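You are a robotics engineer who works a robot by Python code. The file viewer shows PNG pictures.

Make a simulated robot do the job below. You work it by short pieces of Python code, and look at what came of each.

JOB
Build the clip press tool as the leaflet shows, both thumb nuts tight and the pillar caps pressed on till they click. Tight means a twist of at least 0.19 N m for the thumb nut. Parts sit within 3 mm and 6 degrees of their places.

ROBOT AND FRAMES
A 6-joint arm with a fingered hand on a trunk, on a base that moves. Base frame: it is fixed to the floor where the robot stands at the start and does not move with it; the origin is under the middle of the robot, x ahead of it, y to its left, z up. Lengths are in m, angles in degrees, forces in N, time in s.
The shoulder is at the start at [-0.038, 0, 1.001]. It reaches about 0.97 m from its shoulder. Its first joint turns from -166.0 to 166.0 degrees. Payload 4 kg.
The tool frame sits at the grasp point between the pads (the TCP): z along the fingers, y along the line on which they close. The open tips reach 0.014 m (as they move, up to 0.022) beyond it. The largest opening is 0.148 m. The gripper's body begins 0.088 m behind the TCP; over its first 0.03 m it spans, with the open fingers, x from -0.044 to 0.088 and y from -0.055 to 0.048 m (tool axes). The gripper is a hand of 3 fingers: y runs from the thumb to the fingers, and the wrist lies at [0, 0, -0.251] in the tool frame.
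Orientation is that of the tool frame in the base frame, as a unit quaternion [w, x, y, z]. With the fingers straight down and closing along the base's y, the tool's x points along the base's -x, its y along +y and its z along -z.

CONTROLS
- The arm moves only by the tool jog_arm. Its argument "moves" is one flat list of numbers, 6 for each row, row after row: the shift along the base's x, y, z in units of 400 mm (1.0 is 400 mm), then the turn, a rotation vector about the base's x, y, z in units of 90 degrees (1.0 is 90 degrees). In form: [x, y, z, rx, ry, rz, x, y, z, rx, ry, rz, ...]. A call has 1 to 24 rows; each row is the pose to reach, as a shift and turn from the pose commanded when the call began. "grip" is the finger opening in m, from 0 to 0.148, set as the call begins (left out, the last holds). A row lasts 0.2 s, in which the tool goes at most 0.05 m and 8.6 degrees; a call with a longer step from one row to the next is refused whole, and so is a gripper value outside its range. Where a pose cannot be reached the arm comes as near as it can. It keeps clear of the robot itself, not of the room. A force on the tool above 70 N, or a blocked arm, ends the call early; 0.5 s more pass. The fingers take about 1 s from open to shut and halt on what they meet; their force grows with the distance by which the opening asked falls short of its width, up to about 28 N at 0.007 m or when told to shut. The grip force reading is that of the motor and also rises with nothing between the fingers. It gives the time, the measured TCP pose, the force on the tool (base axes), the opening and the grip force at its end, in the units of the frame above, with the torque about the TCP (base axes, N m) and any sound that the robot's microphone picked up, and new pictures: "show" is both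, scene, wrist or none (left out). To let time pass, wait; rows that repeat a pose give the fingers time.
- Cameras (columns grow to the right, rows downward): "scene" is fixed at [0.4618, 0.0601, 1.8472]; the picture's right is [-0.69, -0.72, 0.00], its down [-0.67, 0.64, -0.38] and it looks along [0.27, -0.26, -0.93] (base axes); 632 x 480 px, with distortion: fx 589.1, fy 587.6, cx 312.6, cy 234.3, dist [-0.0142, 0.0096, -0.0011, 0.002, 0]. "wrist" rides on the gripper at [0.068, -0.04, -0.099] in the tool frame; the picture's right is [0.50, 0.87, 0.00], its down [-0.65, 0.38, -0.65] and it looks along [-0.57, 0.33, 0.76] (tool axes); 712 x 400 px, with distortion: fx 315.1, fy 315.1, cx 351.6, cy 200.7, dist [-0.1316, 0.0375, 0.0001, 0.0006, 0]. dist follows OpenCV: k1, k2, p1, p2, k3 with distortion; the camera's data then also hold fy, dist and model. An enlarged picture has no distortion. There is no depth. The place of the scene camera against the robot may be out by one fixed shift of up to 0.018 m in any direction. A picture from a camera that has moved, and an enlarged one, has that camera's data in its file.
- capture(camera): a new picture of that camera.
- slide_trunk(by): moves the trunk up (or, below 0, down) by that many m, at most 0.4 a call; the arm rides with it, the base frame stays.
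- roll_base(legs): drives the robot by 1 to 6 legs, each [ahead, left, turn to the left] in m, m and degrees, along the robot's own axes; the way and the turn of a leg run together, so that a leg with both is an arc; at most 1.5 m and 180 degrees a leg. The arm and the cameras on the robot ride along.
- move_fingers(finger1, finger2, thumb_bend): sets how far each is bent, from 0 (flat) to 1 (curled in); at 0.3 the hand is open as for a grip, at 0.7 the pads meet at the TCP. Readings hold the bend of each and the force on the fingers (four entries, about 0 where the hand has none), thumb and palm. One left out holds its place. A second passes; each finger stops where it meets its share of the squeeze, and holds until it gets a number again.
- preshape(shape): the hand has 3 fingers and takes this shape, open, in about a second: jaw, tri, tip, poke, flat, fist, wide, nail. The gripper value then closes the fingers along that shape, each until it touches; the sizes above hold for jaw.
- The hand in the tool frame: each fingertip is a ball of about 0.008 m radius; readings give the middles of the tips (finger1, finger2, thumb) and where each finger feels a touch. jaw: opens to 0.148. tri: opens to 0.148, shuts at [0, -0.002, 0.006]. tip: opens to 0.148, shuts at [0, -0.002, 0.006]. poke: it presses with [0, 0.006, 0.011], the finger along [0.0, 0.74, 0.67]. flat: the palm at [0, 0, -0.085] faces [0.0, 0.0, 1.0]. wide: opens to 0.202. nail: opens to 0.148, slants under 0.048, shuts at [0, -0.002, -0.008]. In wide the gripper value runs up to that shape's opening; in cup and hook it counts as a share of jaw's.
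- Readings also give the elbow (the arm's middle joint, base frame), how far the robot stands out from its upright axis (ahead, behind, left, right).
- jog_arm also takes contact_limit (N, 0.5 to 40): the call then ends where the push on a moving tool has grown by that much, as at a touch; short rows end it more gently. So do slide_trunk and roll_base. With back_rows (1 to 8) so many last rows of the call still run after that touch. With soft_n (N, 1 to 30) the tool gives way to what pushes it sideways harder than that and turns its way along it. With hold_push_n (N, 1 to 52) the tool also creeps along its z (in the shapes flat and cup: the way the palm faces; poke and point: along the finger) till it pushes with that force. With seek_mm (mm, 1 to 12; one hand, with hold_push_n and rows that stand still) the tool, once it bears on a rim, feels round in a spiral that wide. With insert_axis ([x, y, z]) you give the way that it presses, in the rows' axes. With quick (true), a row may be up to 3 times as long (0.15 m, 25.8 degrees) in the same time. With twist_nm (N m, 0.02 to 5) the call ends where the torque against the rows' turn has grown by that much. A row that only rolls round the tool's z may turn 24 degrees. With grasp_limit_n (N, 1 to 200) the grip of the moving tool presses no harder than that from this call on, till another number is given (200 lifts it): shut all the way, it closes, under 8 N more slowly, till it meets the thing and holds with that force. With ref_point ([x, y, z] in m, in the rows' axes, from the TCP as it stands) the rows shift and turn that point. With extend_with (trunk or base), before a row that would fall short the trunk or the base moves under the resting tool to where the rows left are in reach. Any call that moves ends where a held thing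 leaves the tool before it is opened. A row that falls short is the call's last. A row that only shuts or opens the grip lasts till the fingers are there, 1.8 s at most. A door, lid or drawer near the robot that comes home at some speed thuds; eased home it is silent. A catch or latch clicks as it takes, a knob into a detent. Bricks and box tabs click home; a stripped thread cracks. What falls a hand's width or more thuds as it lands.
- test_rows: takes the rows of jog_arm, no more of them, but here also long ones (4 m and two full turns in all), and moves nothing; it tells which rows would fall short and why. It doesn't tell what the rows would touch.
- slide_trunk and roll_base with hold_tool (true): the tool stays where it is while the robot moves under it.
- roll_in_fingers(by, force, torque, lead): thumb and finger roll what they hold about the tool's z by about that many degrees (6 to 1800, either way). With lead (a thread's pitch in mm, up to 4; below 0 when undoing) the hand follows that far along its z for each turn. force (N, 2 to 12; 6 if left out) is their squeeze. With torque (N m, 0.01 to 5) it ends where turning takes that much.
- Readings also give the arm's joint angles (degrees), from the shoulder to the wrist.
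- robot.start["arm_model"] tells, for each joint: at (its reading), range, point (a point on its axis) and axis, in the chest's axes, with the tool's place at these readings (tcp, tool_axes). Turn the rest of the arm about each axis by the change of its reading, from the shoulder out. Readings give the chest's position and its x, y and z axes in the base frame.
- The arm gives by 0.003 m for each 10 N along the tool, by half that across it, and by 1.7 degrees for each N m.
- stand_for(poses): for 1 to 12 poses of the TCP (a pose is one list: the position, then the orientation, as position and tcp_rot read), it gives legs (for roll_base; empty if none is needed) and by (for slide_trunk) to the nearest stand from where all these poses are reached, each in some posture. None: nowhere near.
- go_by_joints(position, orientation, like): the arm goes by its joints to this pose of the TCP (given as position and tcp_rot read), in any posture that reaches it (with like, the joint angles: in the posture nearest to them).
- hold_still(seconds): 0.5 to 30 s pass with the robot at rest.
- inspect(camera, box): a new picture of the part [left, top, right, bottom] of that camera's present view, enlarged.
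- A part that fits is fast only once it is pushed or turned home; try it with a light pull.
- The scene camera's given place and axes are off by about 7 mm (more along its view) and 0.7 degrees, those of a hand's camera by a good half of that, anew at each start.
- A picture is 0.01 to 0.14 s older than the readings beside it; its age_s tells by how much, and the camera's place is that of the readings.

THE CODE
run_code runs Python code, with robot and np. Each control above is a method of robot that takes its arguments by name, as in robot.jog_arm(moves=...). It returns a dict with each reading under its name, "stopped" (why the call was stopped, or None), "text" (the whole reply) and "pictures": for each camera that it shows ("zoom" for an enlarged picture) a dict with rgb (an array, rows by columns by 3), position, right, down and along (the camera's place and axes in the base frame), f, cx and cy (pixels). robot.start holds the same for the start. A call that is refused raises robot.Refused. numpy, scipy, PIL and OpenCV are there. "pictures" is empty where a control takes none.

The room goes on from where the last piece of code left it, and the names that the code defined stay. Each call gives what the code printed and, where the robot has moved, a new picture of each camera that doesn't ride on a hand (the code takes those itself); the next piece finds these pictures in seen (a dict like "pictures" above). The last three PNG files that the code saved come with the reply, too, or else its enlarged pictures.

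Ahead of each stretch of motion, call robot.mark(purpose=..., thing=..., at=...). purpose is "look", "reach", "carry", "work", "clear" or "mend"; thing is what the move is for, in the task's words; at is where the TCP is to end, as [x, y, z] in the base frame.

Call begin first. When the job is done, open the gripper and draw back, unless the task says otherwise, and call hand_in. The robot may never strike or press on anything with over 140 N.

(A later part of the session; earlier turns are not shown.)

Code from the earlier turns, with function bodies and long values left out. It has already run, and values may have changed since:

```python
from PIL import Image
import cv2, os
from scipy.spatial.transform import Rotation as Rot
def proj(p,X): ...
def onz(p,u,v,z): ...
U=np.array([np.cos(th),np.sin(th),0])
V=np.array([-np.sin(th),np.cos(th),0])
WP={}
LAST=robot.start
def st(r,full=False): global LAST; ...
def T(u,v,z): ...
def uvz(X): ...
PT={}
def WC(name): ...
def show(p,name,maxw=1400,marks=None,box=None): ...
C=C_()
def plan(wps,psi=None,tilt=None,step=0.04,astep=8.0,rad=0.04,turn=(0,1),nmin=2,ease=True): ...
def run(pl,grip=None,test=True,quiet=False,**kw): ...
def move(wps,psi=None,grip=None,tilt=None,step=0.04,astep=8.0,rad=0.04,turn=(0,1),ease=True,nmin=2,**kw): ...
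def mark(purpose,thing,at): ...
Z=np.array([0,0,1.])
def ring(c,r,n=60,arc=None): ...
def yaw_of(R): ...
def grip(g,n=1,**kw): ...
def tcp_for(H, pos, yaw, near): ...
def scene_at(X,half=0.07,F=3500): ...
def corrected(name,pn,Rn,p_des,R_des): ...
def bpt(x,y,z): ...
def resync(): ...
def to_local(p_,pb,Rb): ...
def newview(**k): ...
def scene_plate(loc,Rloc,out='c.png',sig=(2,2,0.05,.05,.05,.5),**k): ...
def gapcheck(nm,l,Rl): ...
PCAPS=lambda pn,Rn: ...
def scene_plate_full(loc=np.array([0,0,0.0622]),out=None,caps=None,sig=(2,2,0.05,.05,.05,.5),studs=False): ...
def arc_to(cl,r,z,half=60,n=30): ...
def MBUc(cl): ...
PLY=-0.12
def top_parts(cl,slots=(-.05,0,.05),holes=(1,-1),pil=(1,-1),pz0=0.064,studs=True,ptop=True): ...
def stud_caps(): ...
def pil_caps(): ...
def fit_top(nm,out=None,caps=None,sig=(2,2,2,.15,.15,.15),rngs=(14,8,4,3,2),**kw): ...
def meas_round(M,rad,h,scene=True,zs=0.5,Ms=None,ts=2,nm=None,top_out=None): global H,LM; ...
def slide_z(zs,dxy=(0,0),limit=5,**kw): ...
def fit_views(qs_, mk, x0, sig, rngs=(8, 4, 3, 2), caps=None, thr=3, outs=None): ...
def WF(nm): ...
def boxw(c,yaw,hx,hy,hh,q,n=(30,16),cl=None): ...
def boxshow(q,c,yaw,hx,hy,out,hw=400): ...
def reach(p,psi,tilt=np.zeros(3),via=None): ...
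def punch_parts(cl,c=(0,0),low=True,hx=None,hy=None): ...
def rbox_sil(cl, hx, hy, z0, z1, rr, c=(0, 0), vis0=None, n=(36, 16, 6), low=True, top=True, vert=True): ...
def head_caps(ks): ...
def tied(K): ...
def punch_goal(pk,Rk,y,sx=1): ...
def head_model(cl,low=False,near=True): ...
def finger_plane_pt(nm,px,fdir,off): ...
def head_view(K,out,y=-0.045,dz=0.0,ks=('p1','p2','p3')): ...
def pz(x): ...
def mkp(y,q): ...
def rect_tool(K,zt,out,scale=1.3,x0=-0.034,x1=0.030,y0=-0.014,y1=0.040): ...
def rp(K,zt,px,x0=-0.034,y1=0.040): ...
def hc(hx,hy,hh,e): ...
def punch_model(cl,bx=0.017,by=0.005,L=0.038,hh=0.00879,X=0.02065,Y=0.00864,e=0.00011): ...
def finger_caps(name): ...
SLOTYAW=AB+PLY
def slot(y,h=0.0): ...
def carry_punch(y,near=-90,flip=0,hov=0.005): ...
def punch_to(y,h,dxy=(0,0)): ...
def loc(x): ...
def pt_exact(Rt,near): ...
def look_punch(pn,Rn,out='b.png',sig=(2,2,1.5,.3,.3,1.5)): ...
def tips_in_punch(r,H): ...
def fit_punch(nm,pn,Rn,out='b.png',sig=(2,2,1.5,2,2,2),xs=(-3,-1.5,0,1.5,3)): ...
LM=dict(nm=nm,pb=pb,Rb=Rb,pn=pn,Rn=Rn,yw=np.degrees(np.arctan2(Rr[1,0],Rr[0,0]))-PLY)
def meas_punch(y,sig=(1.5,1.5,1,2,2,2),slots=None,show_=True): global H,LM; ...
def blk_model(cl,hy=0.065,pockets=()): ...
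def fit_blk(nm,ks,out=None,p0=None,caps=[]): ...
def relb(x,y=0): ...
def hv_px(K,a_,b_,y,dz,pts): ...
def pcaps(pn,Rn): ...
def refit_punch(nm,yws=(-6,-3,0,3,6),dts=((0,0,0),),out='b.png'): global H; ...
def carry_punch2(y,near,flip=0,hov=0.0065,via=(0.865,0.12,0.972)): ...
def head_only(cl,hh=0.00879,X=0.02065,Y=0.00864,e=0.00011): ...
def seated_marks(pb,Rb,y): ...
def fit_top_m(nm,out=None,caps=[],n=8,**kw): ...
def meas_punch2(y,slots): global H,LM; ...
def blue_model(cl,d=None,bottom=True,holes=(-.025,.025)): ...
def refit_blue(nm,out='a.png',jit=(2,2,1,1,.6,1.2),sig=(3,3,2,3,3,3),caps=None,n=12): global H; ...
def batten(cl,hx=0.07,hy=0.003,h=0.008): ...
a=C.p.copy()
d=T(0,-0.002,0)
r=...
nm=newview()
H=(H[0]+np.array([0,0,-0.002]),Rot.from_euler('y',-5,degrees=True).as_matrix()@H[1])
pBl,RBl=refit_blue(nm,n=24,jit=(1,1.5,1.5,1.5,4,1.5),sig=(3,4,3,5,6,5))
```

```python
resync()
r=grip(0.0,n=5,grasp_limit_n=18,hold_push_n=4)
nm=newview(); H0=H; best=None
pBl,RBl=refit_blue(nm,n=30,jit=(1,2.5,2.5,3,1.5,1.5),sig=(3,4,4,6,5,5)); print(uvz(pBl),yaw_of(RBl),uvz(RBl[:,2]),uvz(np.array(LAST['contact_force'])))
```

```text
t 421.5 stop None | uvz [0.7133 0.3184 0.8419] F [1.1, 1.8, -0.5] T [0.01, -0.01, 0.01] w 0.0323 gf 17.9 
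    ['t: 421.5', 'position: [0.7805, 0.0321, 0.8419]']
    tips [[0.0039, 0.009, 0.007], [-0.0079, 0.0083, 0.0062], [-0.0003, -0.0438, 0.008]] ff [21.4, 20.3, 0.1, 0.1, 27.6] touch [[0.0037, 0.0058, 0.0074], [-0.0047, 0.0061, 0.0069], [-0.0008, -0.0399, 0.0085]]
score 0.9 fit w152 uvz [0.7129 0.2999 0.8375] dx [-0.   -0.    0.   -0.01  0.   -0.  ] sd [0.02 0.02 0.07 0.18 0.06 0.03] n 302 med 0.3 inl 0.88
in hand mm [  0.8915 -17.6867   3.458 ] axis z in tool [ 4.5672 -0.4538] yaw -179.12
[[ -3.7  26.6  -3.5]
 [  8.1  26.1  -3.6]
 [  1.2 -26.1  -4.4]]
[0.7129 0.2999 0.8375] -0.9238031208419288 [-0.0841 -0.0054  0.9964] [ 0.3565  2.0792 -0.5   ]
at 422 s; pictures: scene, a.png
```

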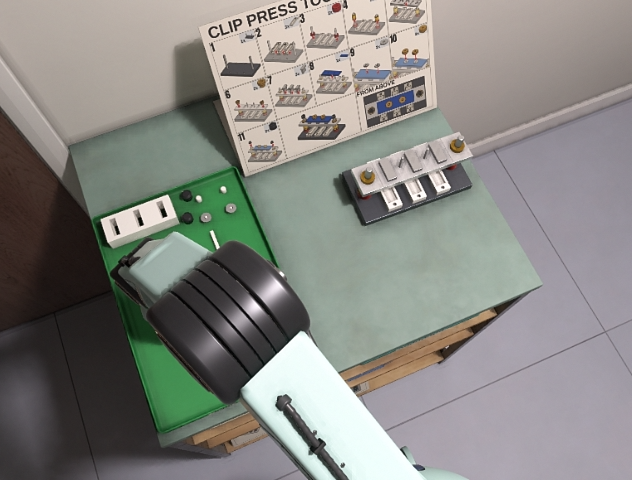

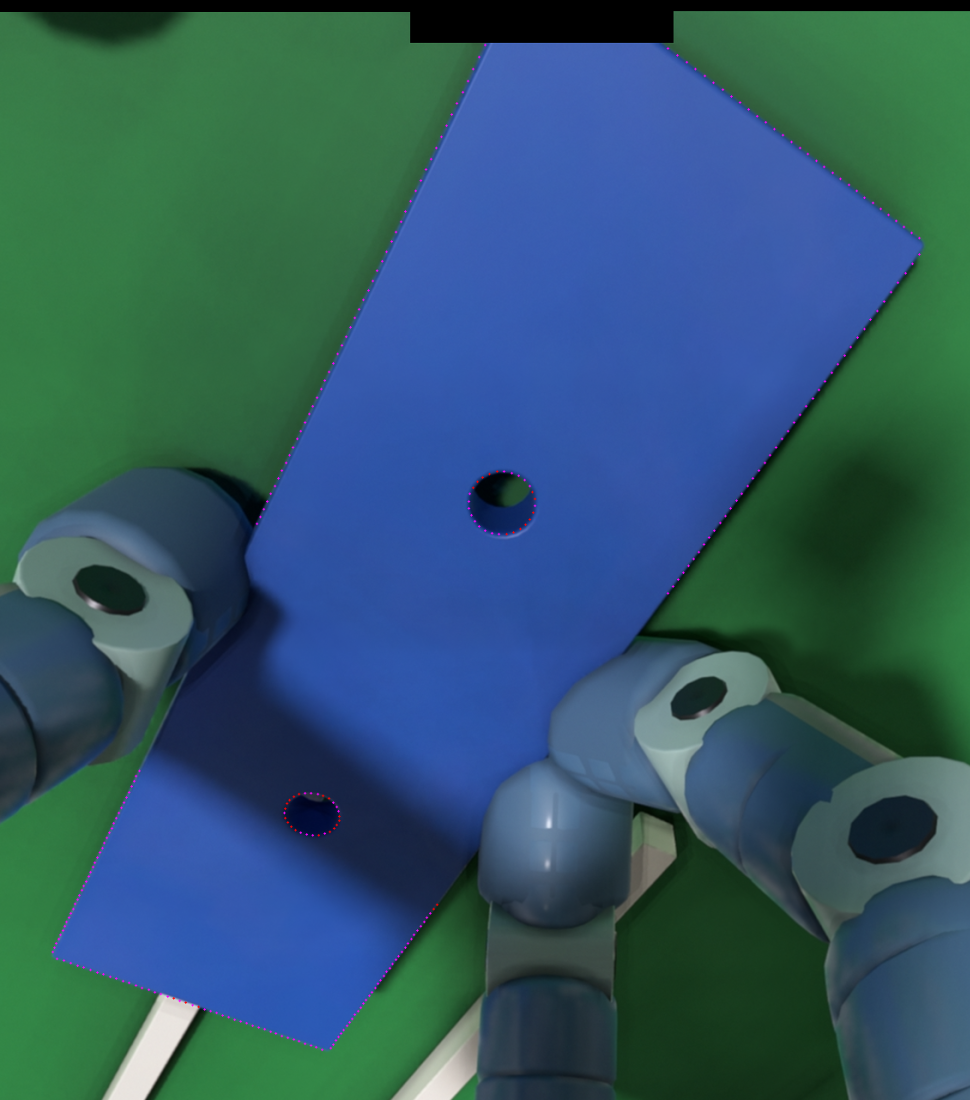

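```python
a=C.p.copy(); mark('carry','blue plate',bpt(*slot(0,0.020)))
r=run([(a+z*1e-3*Z,C.psi,C.tilt) for z in (2,6,11,16,18,18,18)]); print(r['fingertips'],r['finger forces'],r.get('touch'),[l for l in r['text'].split('\n') if 'mean' in l])
nm=newview(); pBl,RBl=refit_blue(nm,n=21,jit=(1,1.5,1,1.5,2,2),sig=(3,3,3,5,5,5))
```

```text
t 423.1 stop None | uvz [0.7127 0.3175 0.8579] F [-0.5, 0.7, -3.3] T [0.1, -0.03, -0.02] w 0.0348 gf 18.0 
    read-cmd mm [-0.6144 -0.8903 -2.    ] psi -0.09 -0.09 tilt [ 0.0645 -0.3377] j [-22.6, 41.1, 0.0, 102.9, -4.4, 30.7, -63.4] chest z 1.1573
[[0.005, 0.0084, 0.0065], [-0.0069, 0.0076, 0.0066], [-0.0006, -0.0458, 0.0085]] [20.0, 18.5, 0.0, 0.0, 29.3, 0.1] [[0.0027, 0.0037, 0.0067], [-0.0057, 0.0035, 0.006], [0.0005, -0.041, 0.0083]] ['mean force: [0.02, 0.09, -3.58]']
score 0.92 fit w153 uvz [0.713  0.299  0.8553] dx [ 0.    0.   -0.    0.01 -0.    0.  ] sd [0.03 0.02 0.06 0.17 0.06 0.03] n 302 med 0.17 inl 0.91
in hand mm [  0.9201 -19.1145   3.7567] axis z in tool [ 6.3153 -0.4587] yaw -179.04
[[ -4.8  27.4  -2.5]
 [  7.   26.8  -3.9]
 [  1.4 -26.7  -4.7]]
at 423 s; pictures: scene, a.png
```

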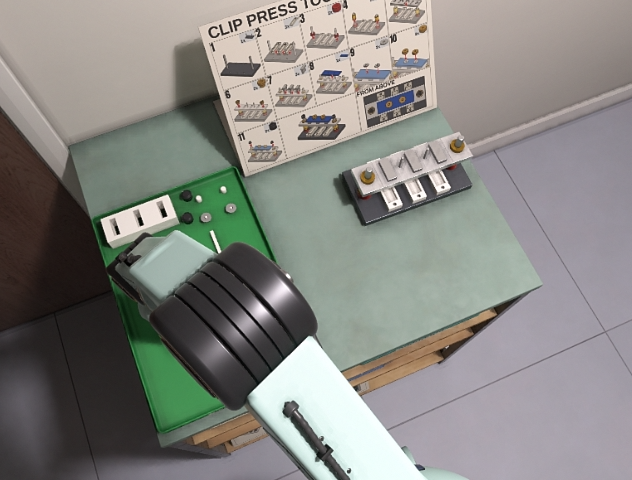

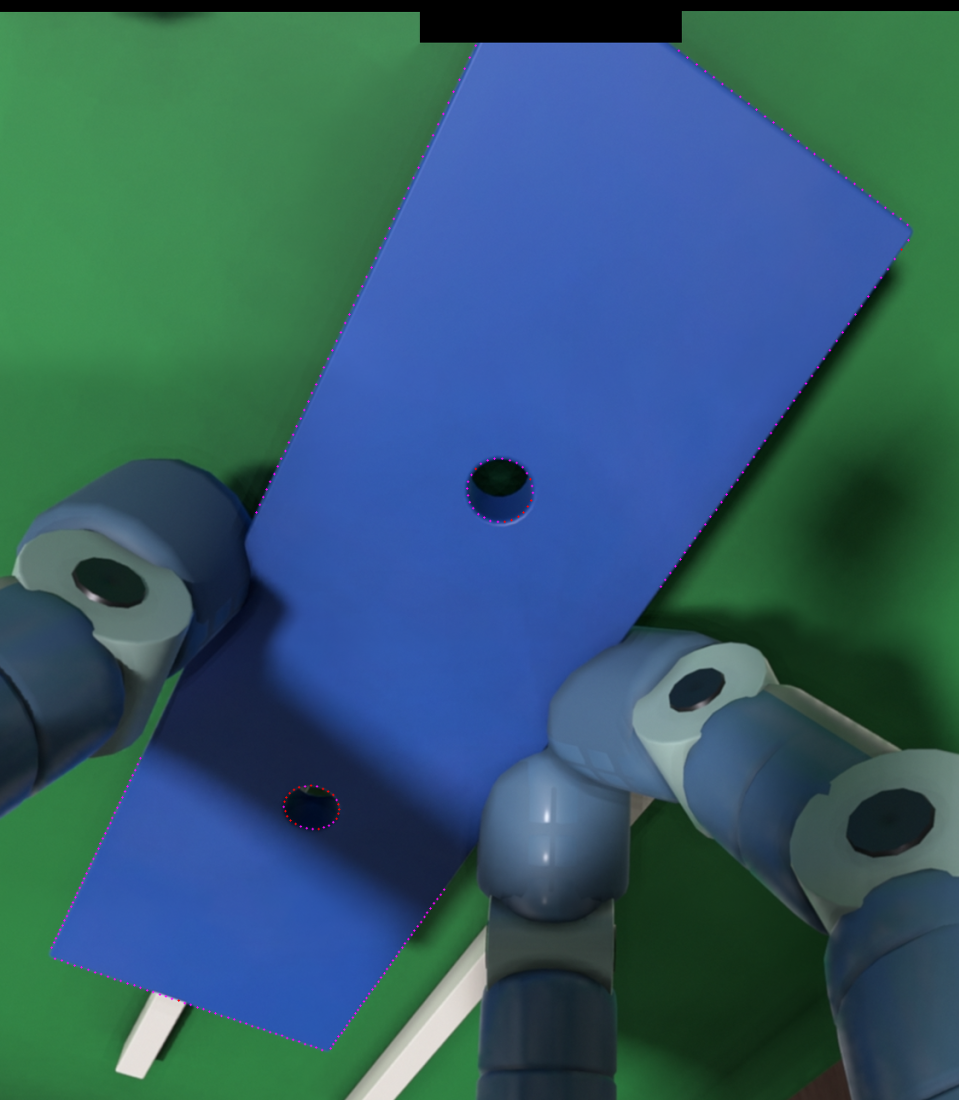

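```python
r=st(robot.hold_still(seconds=1.0)); print(r['fingertips'],r['finger forces'])
nm=newview(); pBl,RBl=refit_blue(nm,n=9,jit=(.5,.5,.5,.7,1,.5),sig=(3,3,3,5,5,5))
```

```text
t 424.1 stop None | uvz [0.7127 0.3175 0.8578] F [-0.8, -0.1, -3.2] T [0.06, 0.0, -0.03] w 0.0358 gf 18.4 
[[0.0054, 0.0065, 0.0069], [-0.0067, 0.0069, 0.0049], [-0.0006, -0.0458, 0.0085]] [19.8, 17.8, 0.1, 0.0, 29.6, 0.1]
score 0.92 fit w154 uvz [0.7128 0.2985 0.8552] dx [-0.   -0.   -0.   -0.01 -0.   -0.  ] sd [0.03 0.02 0.07 0.19 0.06 0.03] n 299 med 0.21 inl 0.89
in hand mm [  1.1071 -19.6005   3.79  ] axis z in tool [ 6.7702 -0.3718] yaw -179.44
[[ -4.9  26.   -2.8]
 [  7.4  26.6  -2.2]
 [  1.4 -26.2  -4.7]]
at 424 s; pictures: scene, a.png
```

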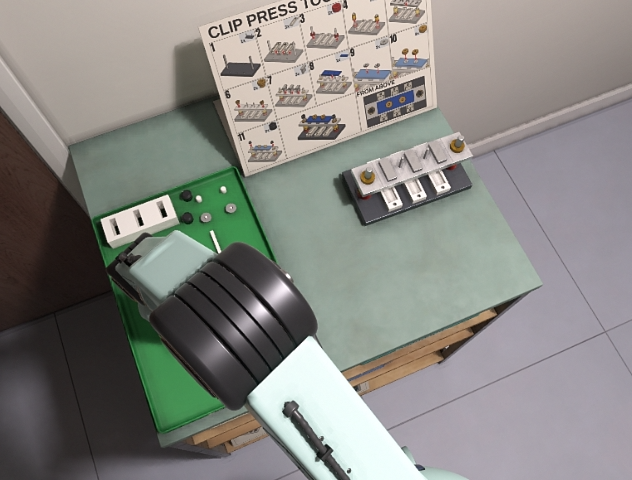

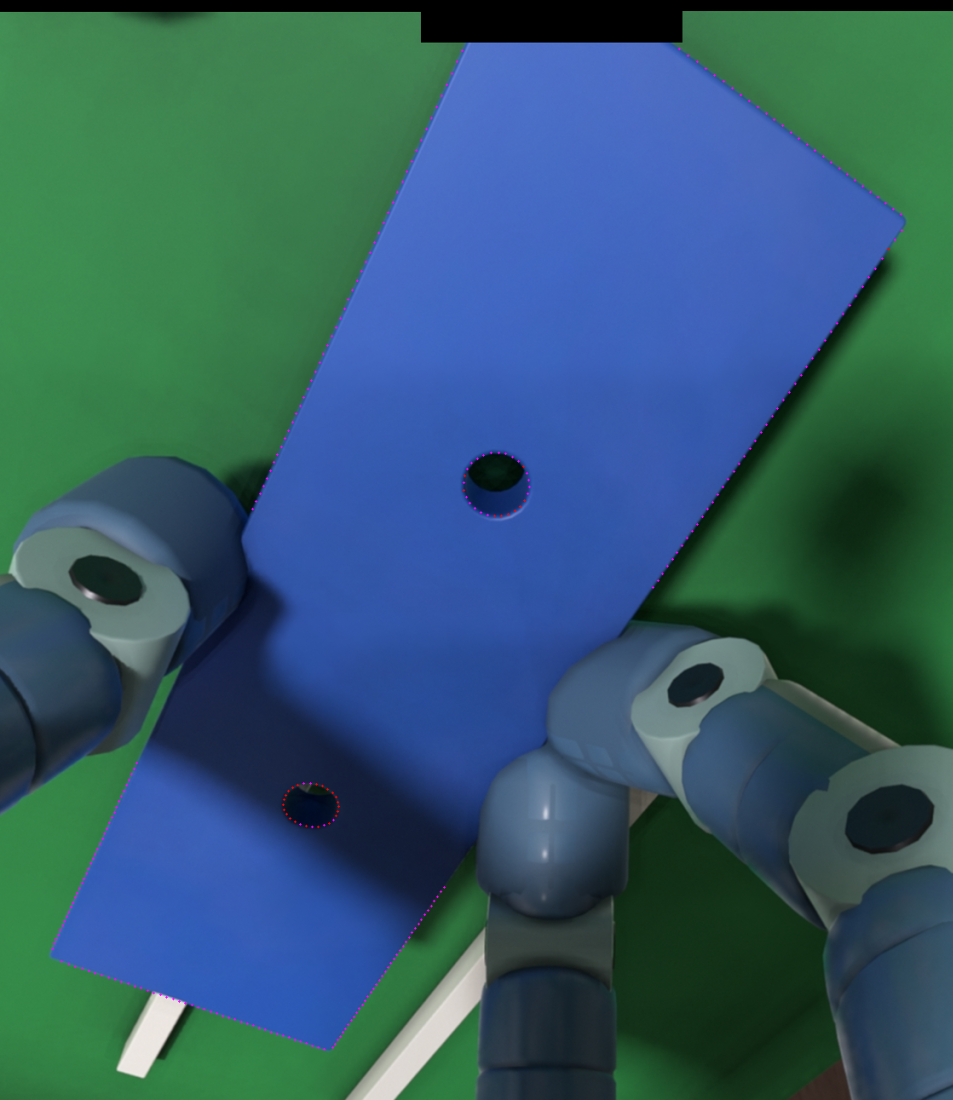

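```python
HST=0.0305
g,ps,tl=tcp_for(H,bpt(*slot(0,HST+0.008+0.006)),SLOTYAW-90,-90); tl=tl*np.array([1,1,0]); print(uvz(g),ps,uvz(tl)); u_,v_,z_=uvz(g)
mark('carry','blue plate',g-0.0275*Z); p0=uvz(C.p)
pl=plan([T(p0[0]+0.004,p0[1]-0.02,0.905),T(0.77,0.08,0.968),T(u_-0.004,v_+0.03,0.972),T(u_,v_,0.968),g+0.002*Z],ps,tl,rad=[0.03,0.08,0.02,0.008],step=0.032,astep=6.5,turn=(0.06,0.85))
print([uvz(p[0]).round(3).tolist() for p in pl])
r=run(pl+[(g,ps,tl)]); print(r['fingertips'],r['finger forces'])
def bcaps(p_,R_): return [(p_+R_@np.array([-.058,y,-.004]),p_+R_@np.array([.058,y,-.004]),0.012) for y in(-.012,0,.012)]+[(p_+R_@np.array([x,-.02,-.004]),p_+R_@np.array([x,.02,-.004]),0.007) for x in(-.064,.064)]
def meas_blue(jit=(1,1.5,1,2,2,2),n=18):
    global LM
    nm=newview(); q=WC(nm); p_,R_=refit_blue(nm,out='b.png',n=n,jit=jit,sig=(3,3,3,5,5,5))
    pb,Rb=fit_top_m(nm,'a.png',caps=bcaps(p_,R_),slots=())
    for x in (-.025,.025):
        hb=to_local(p_+R_@np.array([x,0,-.008]),pb,Rb); print('>> hole bottom rel stud top',((hb-slot(np.sign(hb[1])*0.025,HST))*1000).round(2))
    Rr=Rb.T@R_; yw=(np.degrees(np.arctan2(Rr[1,0],Rr[0,0]))-PLY)%180-90
    print('lean',np.degrees(Rr[:2,2]).round(2),'yaw',round(yw,2),'F',uvz(np.array(LAST['contact_force'])).round(1))
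    LM=dict(nm=nm,pb=pb,Rb=Rb,pn=p_,Rn=R_,yw=yw)
meas_blue(); show(WC(LM['nm']),'c.png')
```

```text
[ 0.8318 -0.1663  0.9481] -90.78080396886514 [ 6.7906  0.2789 -0.    ]
[[0.715, 0.312, 0.874], [0.718, 0.295, 0.899], [0.724, 0.271, 0.913], [0.731, 0.244, 0.921], [0.737, 0.217, 0.929], [0.744, 0.19, 0.936], [0.75, 0.163, 0.944], [0.757, 0.136, 0.952], [0.763, 0.108, 0.958], [0.77, 0.081, 0.963], [0.777, 0.053, 0.966], [0.785, 0.025, 0.969], [0.792, -0.003, 0.97], [0.8, -0.031, 0.97], [0.807, -0.058, 0.971], [0.814, -0.086, 0.971], [0.822, -0.116, 0.972], [0.829, -0.147, 0.971], [0.832, -0.166, 0.96], [0.832, -0.166, 0.95]]
t 428.6 stop None | uvz [ 0.8305 -0.1665  0.9461] F [-0.9, 0.4, -2.8] T [-0.01, -0.07, 0.0] w 0.0364 gf 17.9 
    read-cmd mm [-1.2245 -0.1901 -2.0054] psi -90.73 -90.78 tilt [6.6835 0.4124] j [28.7, 54.1, 0.0, 57.3, 9.0, 67.5, -31.6] chest z 1.1573
[[0.0054, 0.0065, 0.0069], [-0.0058, 0.007, 0.005], [0.0005, -0.0462, 0.0067]] [20.3, 19.0, 0.1, 0.0, 29.5, 0.0]
score 0.91 fit w155 uvz [ 0.8113 -0.1638  0.9409] dx [ 0.   -0.    0.    0.    0.02 -0.  ] sd [0.02 0.04 0.08 0.06 0.26 0.02] n 300 med 0.21 inl 0.88
in hand mm [  1.0417 -20.1085   6.037 ] axis z in tool [ 7.72   -0.5138] yaw -179.58
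[[ -4.6  26.6  -0.5]
 [  6.7  27.2  -0.1]
 [  0.6 -26.1  -0.5]]
score 0.78 fit w155 uvz [ 0.813  -0.1656  0.8375] dx [ 0.07 -0.13 -0.08  0.04 -0.05  0.03] sd [0.14 0.36 0.26 0.12 0.11 0.04] n 98 med 0.45 inl 0.79
>> hole bottom rel stud top [-2.3  1.7  2.3]
>> hole bottom rel stud top [-2.13  1.71  3.19]
lean [-0.02  1.02] yaw 0.19 F [-1.   0.  -2.8]
at 429 s; pictures: scene, b.png, a.png, c.png
```

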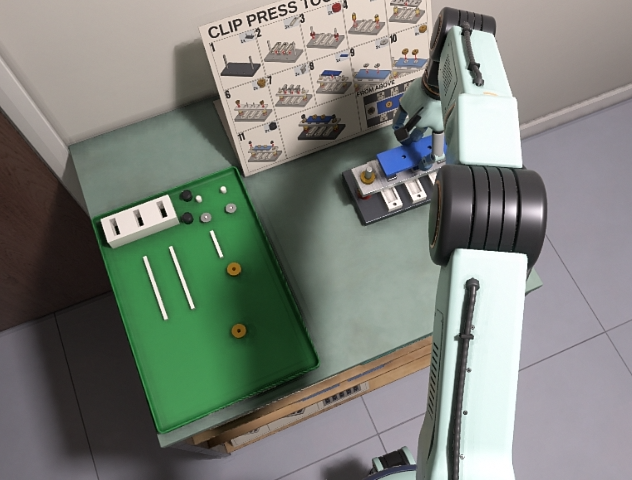

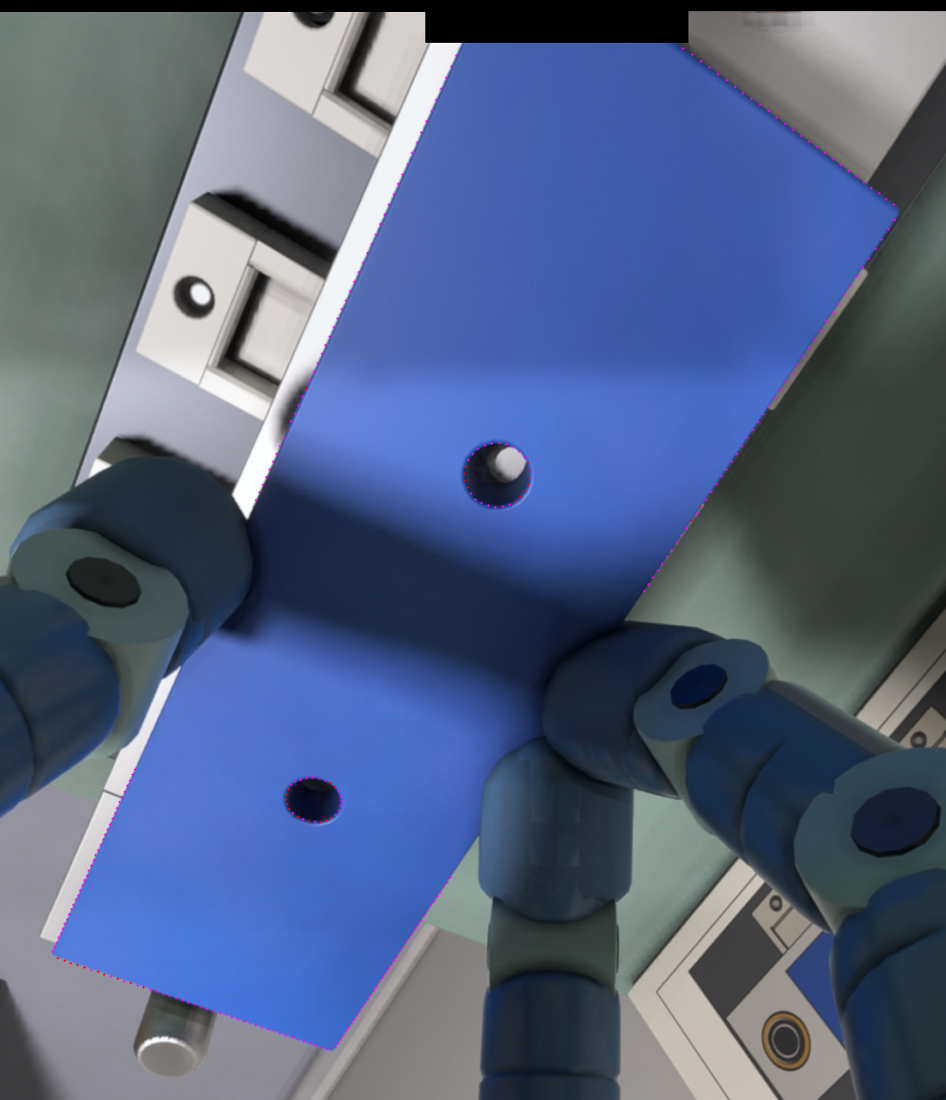

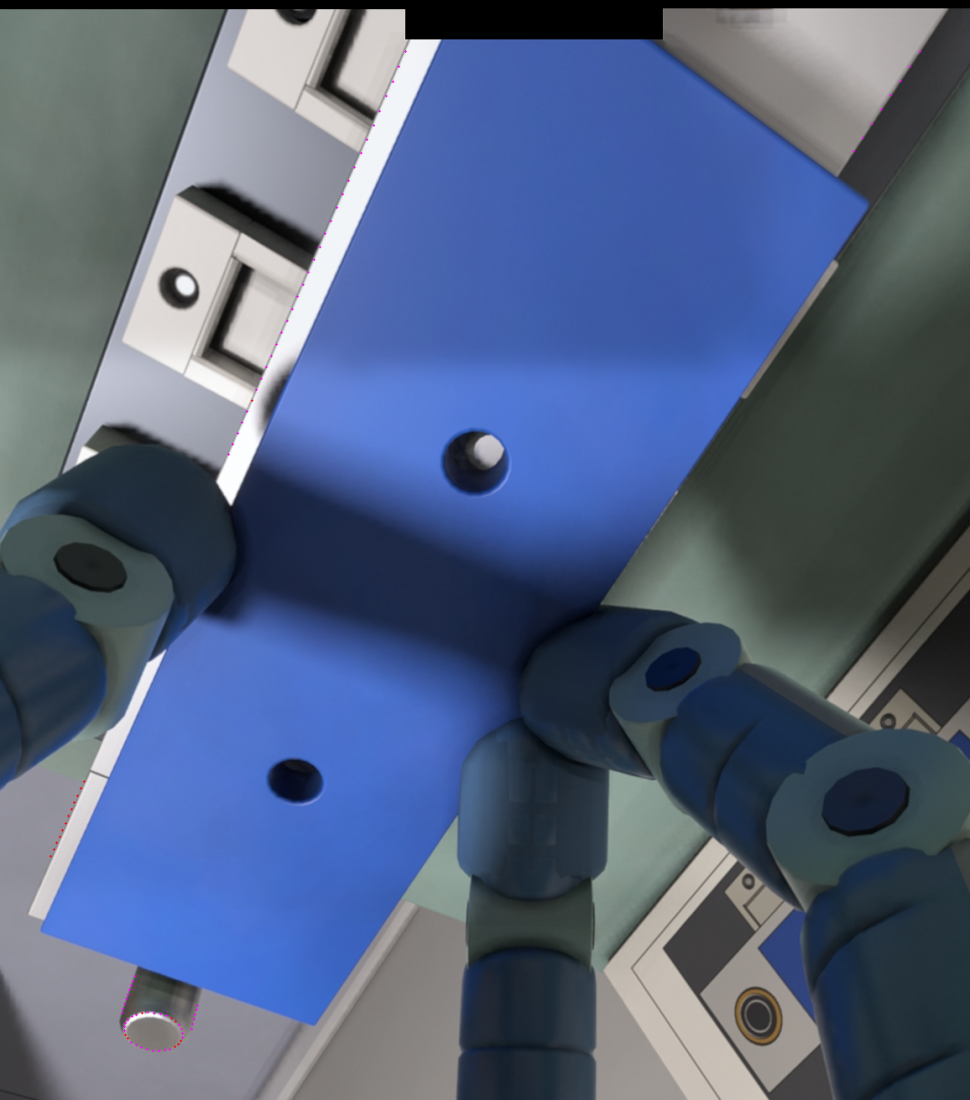

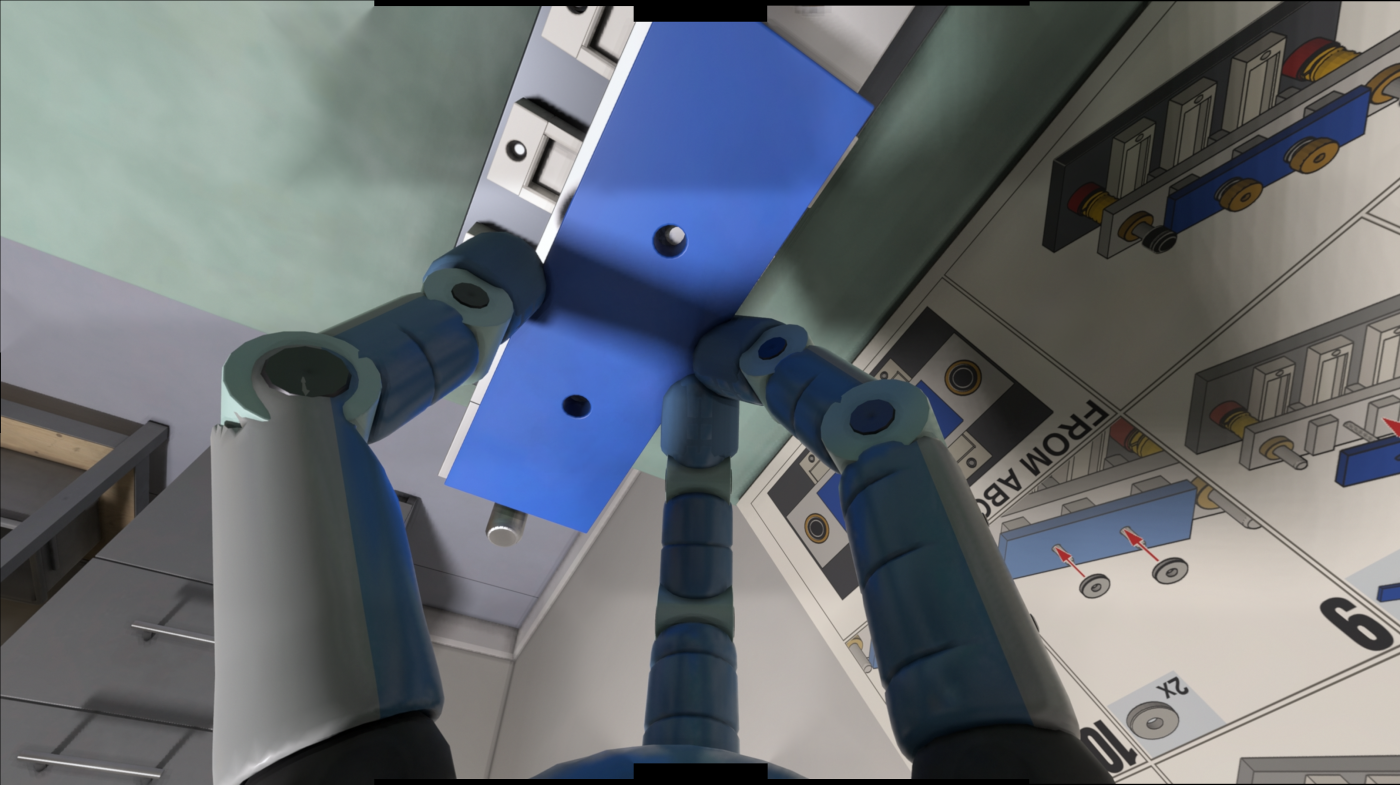

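```python
nm=LM['nm']; q=WC(nm); pb,Rb,p_,R_=LM['pb'],LM['Rb'],LM['pn'],LM['Rn']
th=np.linspace(0,2*np.pi,40)[:-1]; cir=lambda c,r_,R=np.eye(3): c+np.stack([r_*np.cos(th),r_*np.sin(th),0*th],1)@R.T
stt=pb+Rb@slot(0.025,HST); c=proj(q,stt)[0]
cr=q['rgb'][int(c[1])-70:int(c[1])+70,int(c[0])-70:int(c[0])+70]; im=cv2.resize(cr,None,fx=7,fy=7,interpolation=cv2.INTER_CUBIC)
for pts,col in ((cir(stt,0.0021),(255,0,0)),(cir(p_+R_@np.array([-.025,0,0]),0.0036,R_),(255,0,255)),(cir(p_+R_@np.array([-.025,0,-.008]),0.0036,R_),(0,255,0))):
    for a_ in proj(q,pts): cv2.circle(im,(int((a_[0]-int(c[0])+70+.5)*7),int((a_[1]-int(c[1])+70+.5)*7)),2,col,-1)
Image.fromarray(im).save('a.png'); print(np.linalg.norm(proj(q,stt+0.001*U)[0]-c)*7,(proj(q,stt+0.001*U)[0]-c)*7,(proj(q,stt+0.001*V)[0]-c)*7)
```

```text
67.59986381983776 [59.6476 31.8105] [ 32.3193 -58.8473]
at 429 s; pictures: a.png
```

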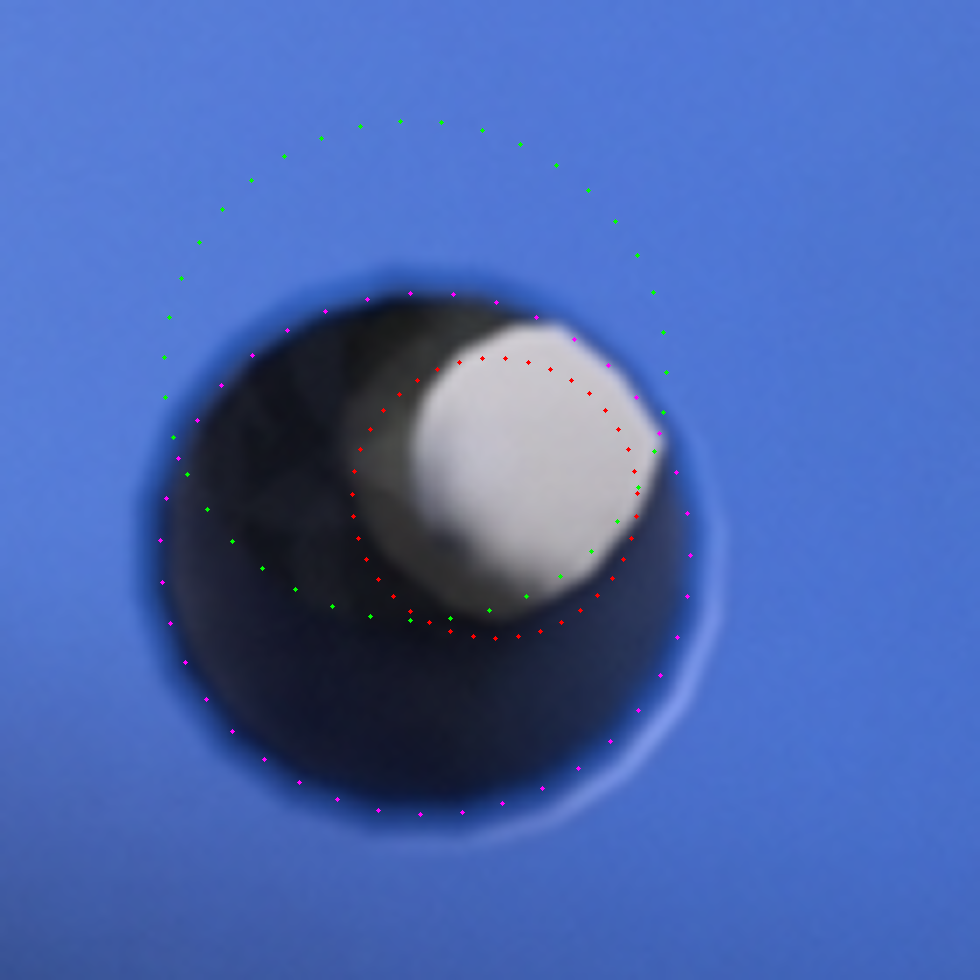

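```python
tgt=pb+Rb@(slot(0,HST+0.008+0.0028)+np.array([0.00040,0.0009,0]))
g,ps,tl=corrected(nm,p_,R_,tgt,Rb@Rot.from_euler('z',PLY-90,degrees=True).as_matrix()); tl=tl*np.array([1,1,0]); print(uvz(g-C.p)*1000,ps,uvz(tl))
mark('work','blue plate',g-0.0245*Z)
pl=[(C.p+(g-C.p)*0.9+0.0003*Z,C.psi+(ps-C.psi)*.9,C.tilt+(tl-C.tilt)*.9)]+[(g-z_*1e-3*Z,ps,tl) for z_ in (0.3,2.0,4,7,12,17,21,23.5,25,26.5)]
r=run(pl,contact_limit=6); print(r['fingertips'],r['finger forces'],r.get('touch'))
meas_blue(jit=(1,1,1.5,1.5,1.5,1),n=12); show(WC(LM['nm']),'c.png')
```

```text
[ 2.5914 -1.1618  0.0223] -90.9440352153313 [ 7.8128  0.2535 -0.    ]
t 431.0 stop None | uvz [ 0.8355 -0.1686  0.9226] F [0.7, 0.1, 2.4] T [0.07, 0.06, -0.02] w 0.0365 gf 17.8 
    read-cmd mm [ 1.1198 -1.1539  0.9723] psi -90.57 -90.94 tilt [7.7625 0.3759] j [28.9, 57.3, 0.0, 55.1, 10.0, 67.2, -32.3] chest z 1.1574
[[0.0054, 0.0065, 0.0069], [-0.0058, 0.007, 0.005], [0.0005, -0.0462, 0.0067]] [20.6, 19.3, 0.1, 0.0, 29.9, 0.1] [[0.0038, 0.0036, 0.0075], [-0.0054, 0.0027, 0.005], [-0.0001, -0.0417, 0.0068]]
score 0.87 fit w156 uvz [ 0.8139 -0.1656  0.9176] dx [-0.   -0.    0.01  0.    0.01  0.  ] sd [0.02 0.03 0.07 0.07 0.22 0.02] n 299 med 0.19 inl 0.86
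in hand mm [  1.0718 -20.1346   5.831 ] axis z in tool [ 7.8394 -0.3071] yaw -179.69
[[ -4.6  26.6  -0.6]
 [  6.8  27.2  -0.3]
 [  0.6 -26.1  -0.8]]
score 0.64 fit w156 uvz [ 0.813  -0.1663  0.838 ] dx [ 0.07 -0.03 -0.05 -0.01 -0.07 -0.01] sd [0.14 0.34 0.19 0.11 0.11 0.04] n 105 med 0.65 inl 0.6
>> hole bottom rel stud top [  0.29   0.7  -21.07]
>> hole bottom rel stud top [  0.71   0.7  -21.06]
lean [0.29 0.01] yaw 0.49 F [0.6 0.4 2.4]
at 431 s; pictures: scene, b.png, a.png, c.png
```

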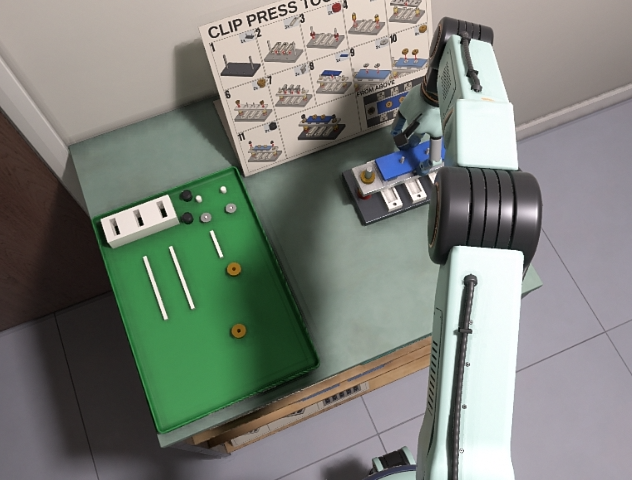

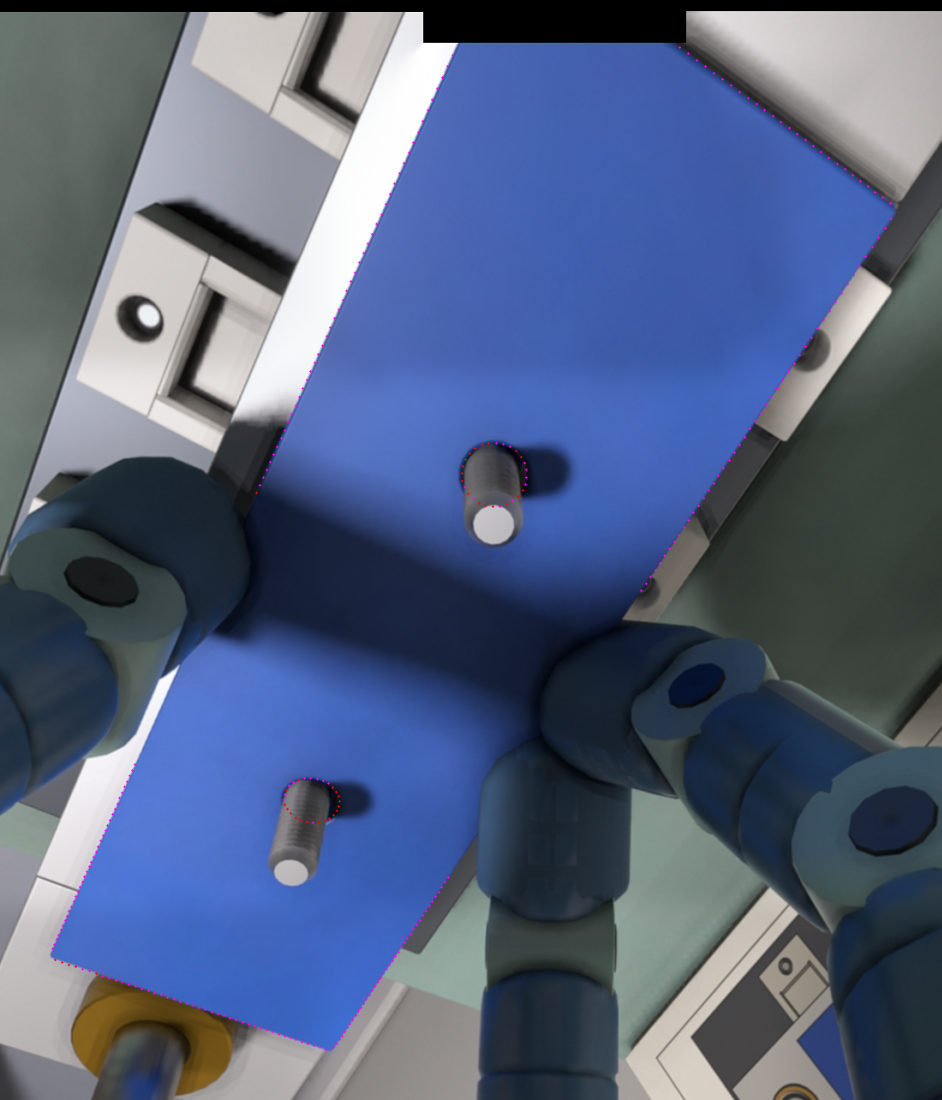

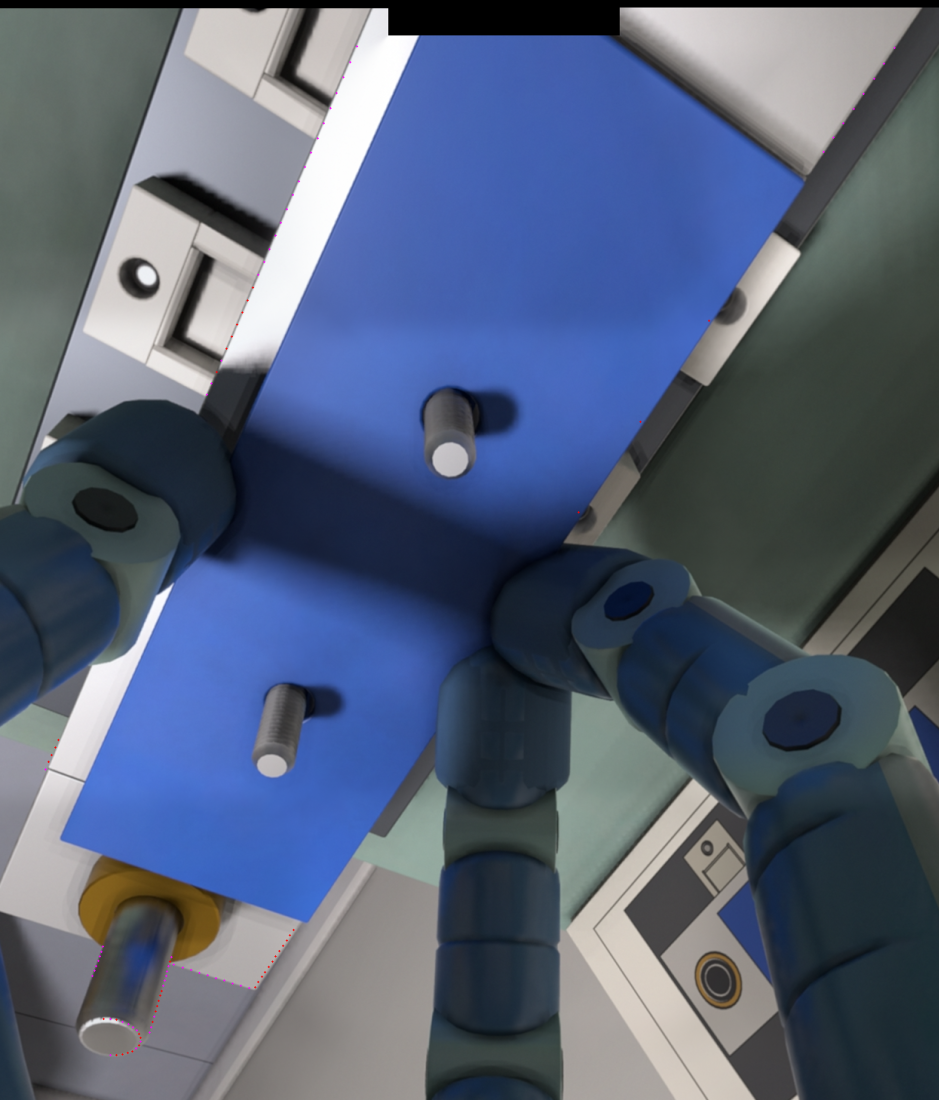

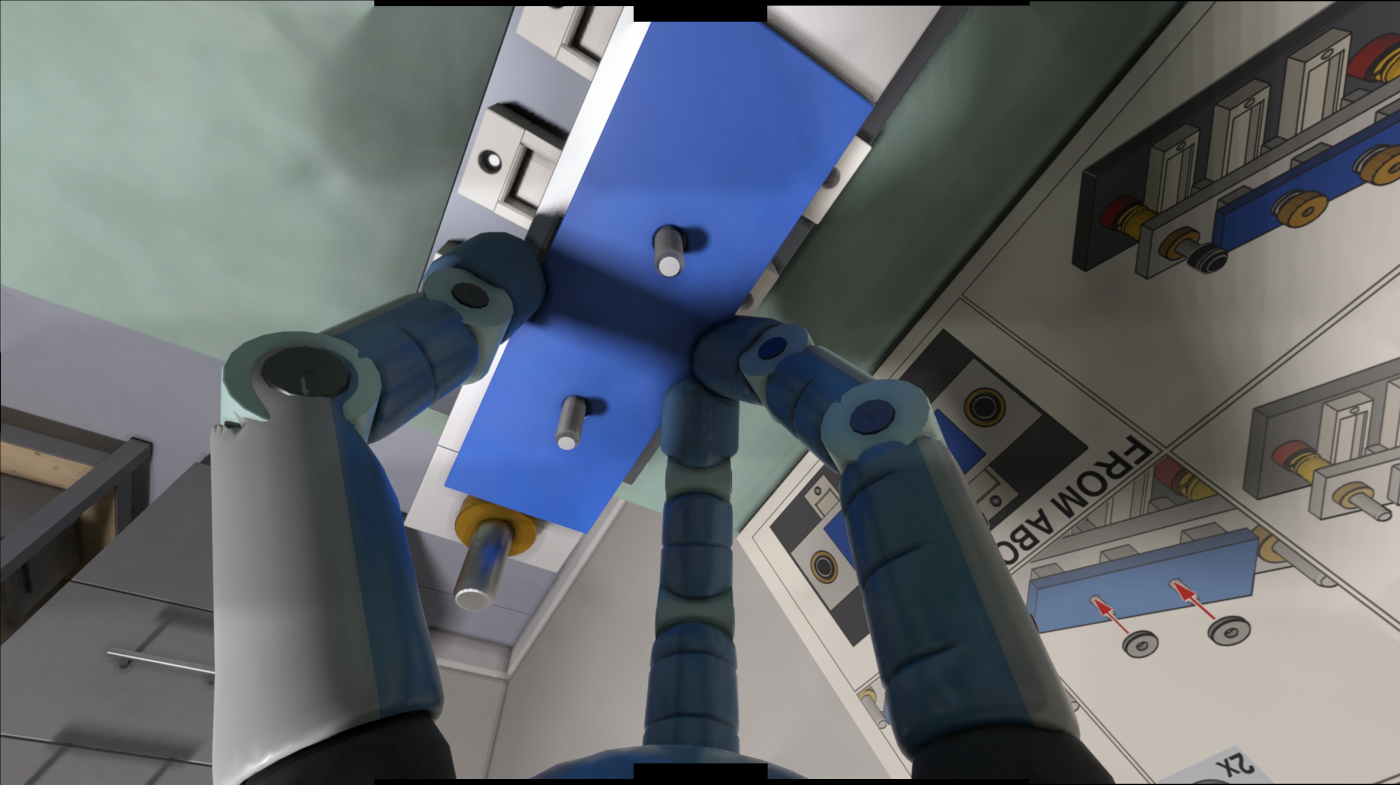

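```python
BLU=LM['pb']+0; BLUL=to_local(LM['pn'],LM['pb'],LM['Rb']); print(BLUL*1000)
sq=scene_at(T(0.89,0.21,0.835),0.075); show(sq,'a.png')
q=WC('w65'); c=proj(q,PT['w1'])[0]; show(q,'b.png',box=(c[0]-350,c[1]-300,c[0]+350,c[1]+300))
```

```text
[ 1.0919  0.7004 79.6373]
at 431 s; pictures: a.png, b.png
```

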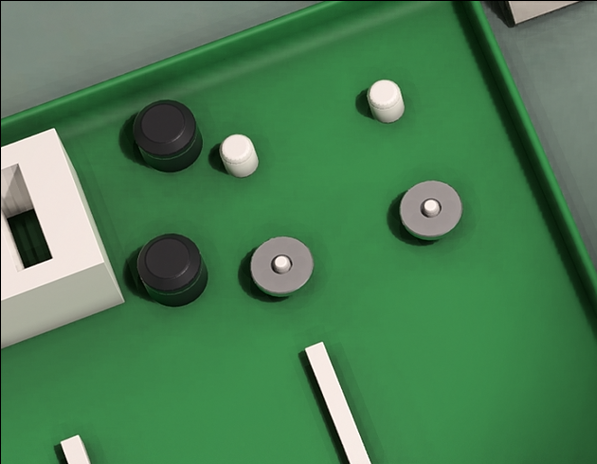

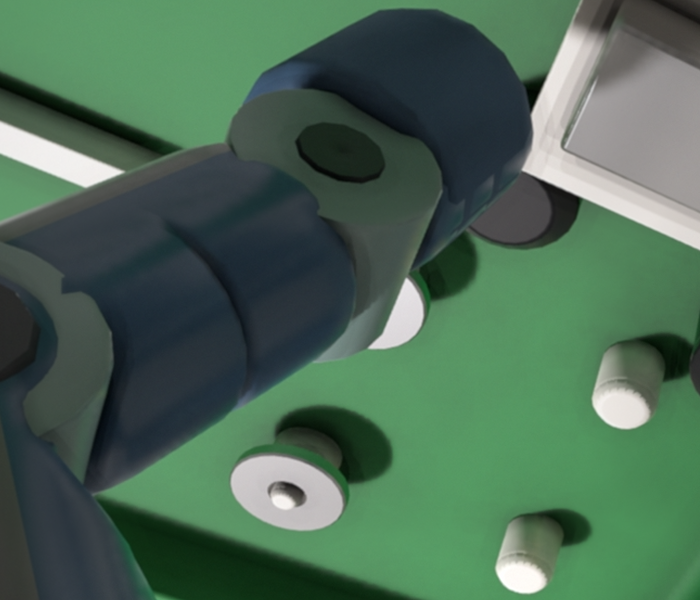

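```python
print(sq['rgb'].shape)
for k,px,z in (('w1',(282,265),0.835),('w2',(431,209),0.835),('cap1',(165,124),0.8417),('cap2',(170,257),0.8417),('peg1',(237,149),0.838),('peg2',(384,94),0.838)):
    PT[k+'n']=onz(sq,px[0],px[1],z); print(k,uvz(PT[k+'n']).round(4))
resync(); p0=uvz(C.p); mark('clear','blue plate',C.p+0.04*Z)
r=run([(C.p,C.psi,C.tilt),(C.p+0.001*Z,C.psi,C.tilt)]+[(T(p0[0],p0[1],p0[2]+dz),C.psi,C.tilt*k) for dz,k in ((0.006,1),(0.020,.8),(0.034,.5),(0.042,0.25))],grip=0.094,grasp_limit_n=20)
gW=PT['w1n'].copy(); gW[2]=0.8400; gh=gW+0.022*Z; gg=uvz(gh); mark('reach','washer',gW)
r=move([T(p0[0]+0.003,p0[1]+0.14,0.966),T(0.865,0.13,0.935),T(gg[0],gg[1],0.895),gh],psi=-135,tilt=np.zeros(3),rad=[0.04,0.05,0.02],grip=0.029,turn=(0.1,0.8)); print(r['fingertips'])
nm=newview(); q=WC(nm); c=proj(q,PT['w1n'])[0]; show(q,'a.png',marks={'w':PT['w1n']+ring((0,0,0),0.0099)[0]},box=(c[0]-450,c[1]-350,c[0]+450,c[1]+450))
```

```text
(464, 597, 3)
w1 [0.8832 0.2202 0.835 ]
w2 [0.8838 0.1703 0.835 ]
cap1 [0.9407 0.2389 0.8417]
cap2 [0.8959 0.2517 0.8417]
peg1 [0.9256 0.2205 0.838 ]
peg2 [0.9264 0.1707 0.838 ]
t 434.9 stop None | uvz [ 0.8348 -0.1693  0.9617] F [0.5, 0.2, -0.7] T [0.02, 0.02, -0.02] w 0.0971 gf 0.1 
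    read-cmd mm [-0.6883 -0.7044 -2.9   ] psi -90.88 -90.57 tilt [2.3544 0.1854] j [27.4, 51.8, 0.0, 58.8, 5.0, 65.8, -28.4] chest z 1.1573
t 437.9 stop None | uvz [0.8839 0.2216 0.8585] F [-0.4, 0.9, -0.5] T [0.01, 0.01, 0.02] w 0.0277 gf 0.0 
    read-cmd mm [ 0.6669  1.4326 -3.5   ] psi -135.23 -135.0 tilt [-0.033  -0.1586] j [-8.8, 57.0, 0.0, 65.7, -1.0, 51.6, 54.8] chest z 1.1573
[[0.0184, 0.0118, 0.0063], [-0.0188, 0.0106, 0.0059], [-0.0008, -0.0227, 0.006]]
at 438 s; pictures: scene, a.png
```

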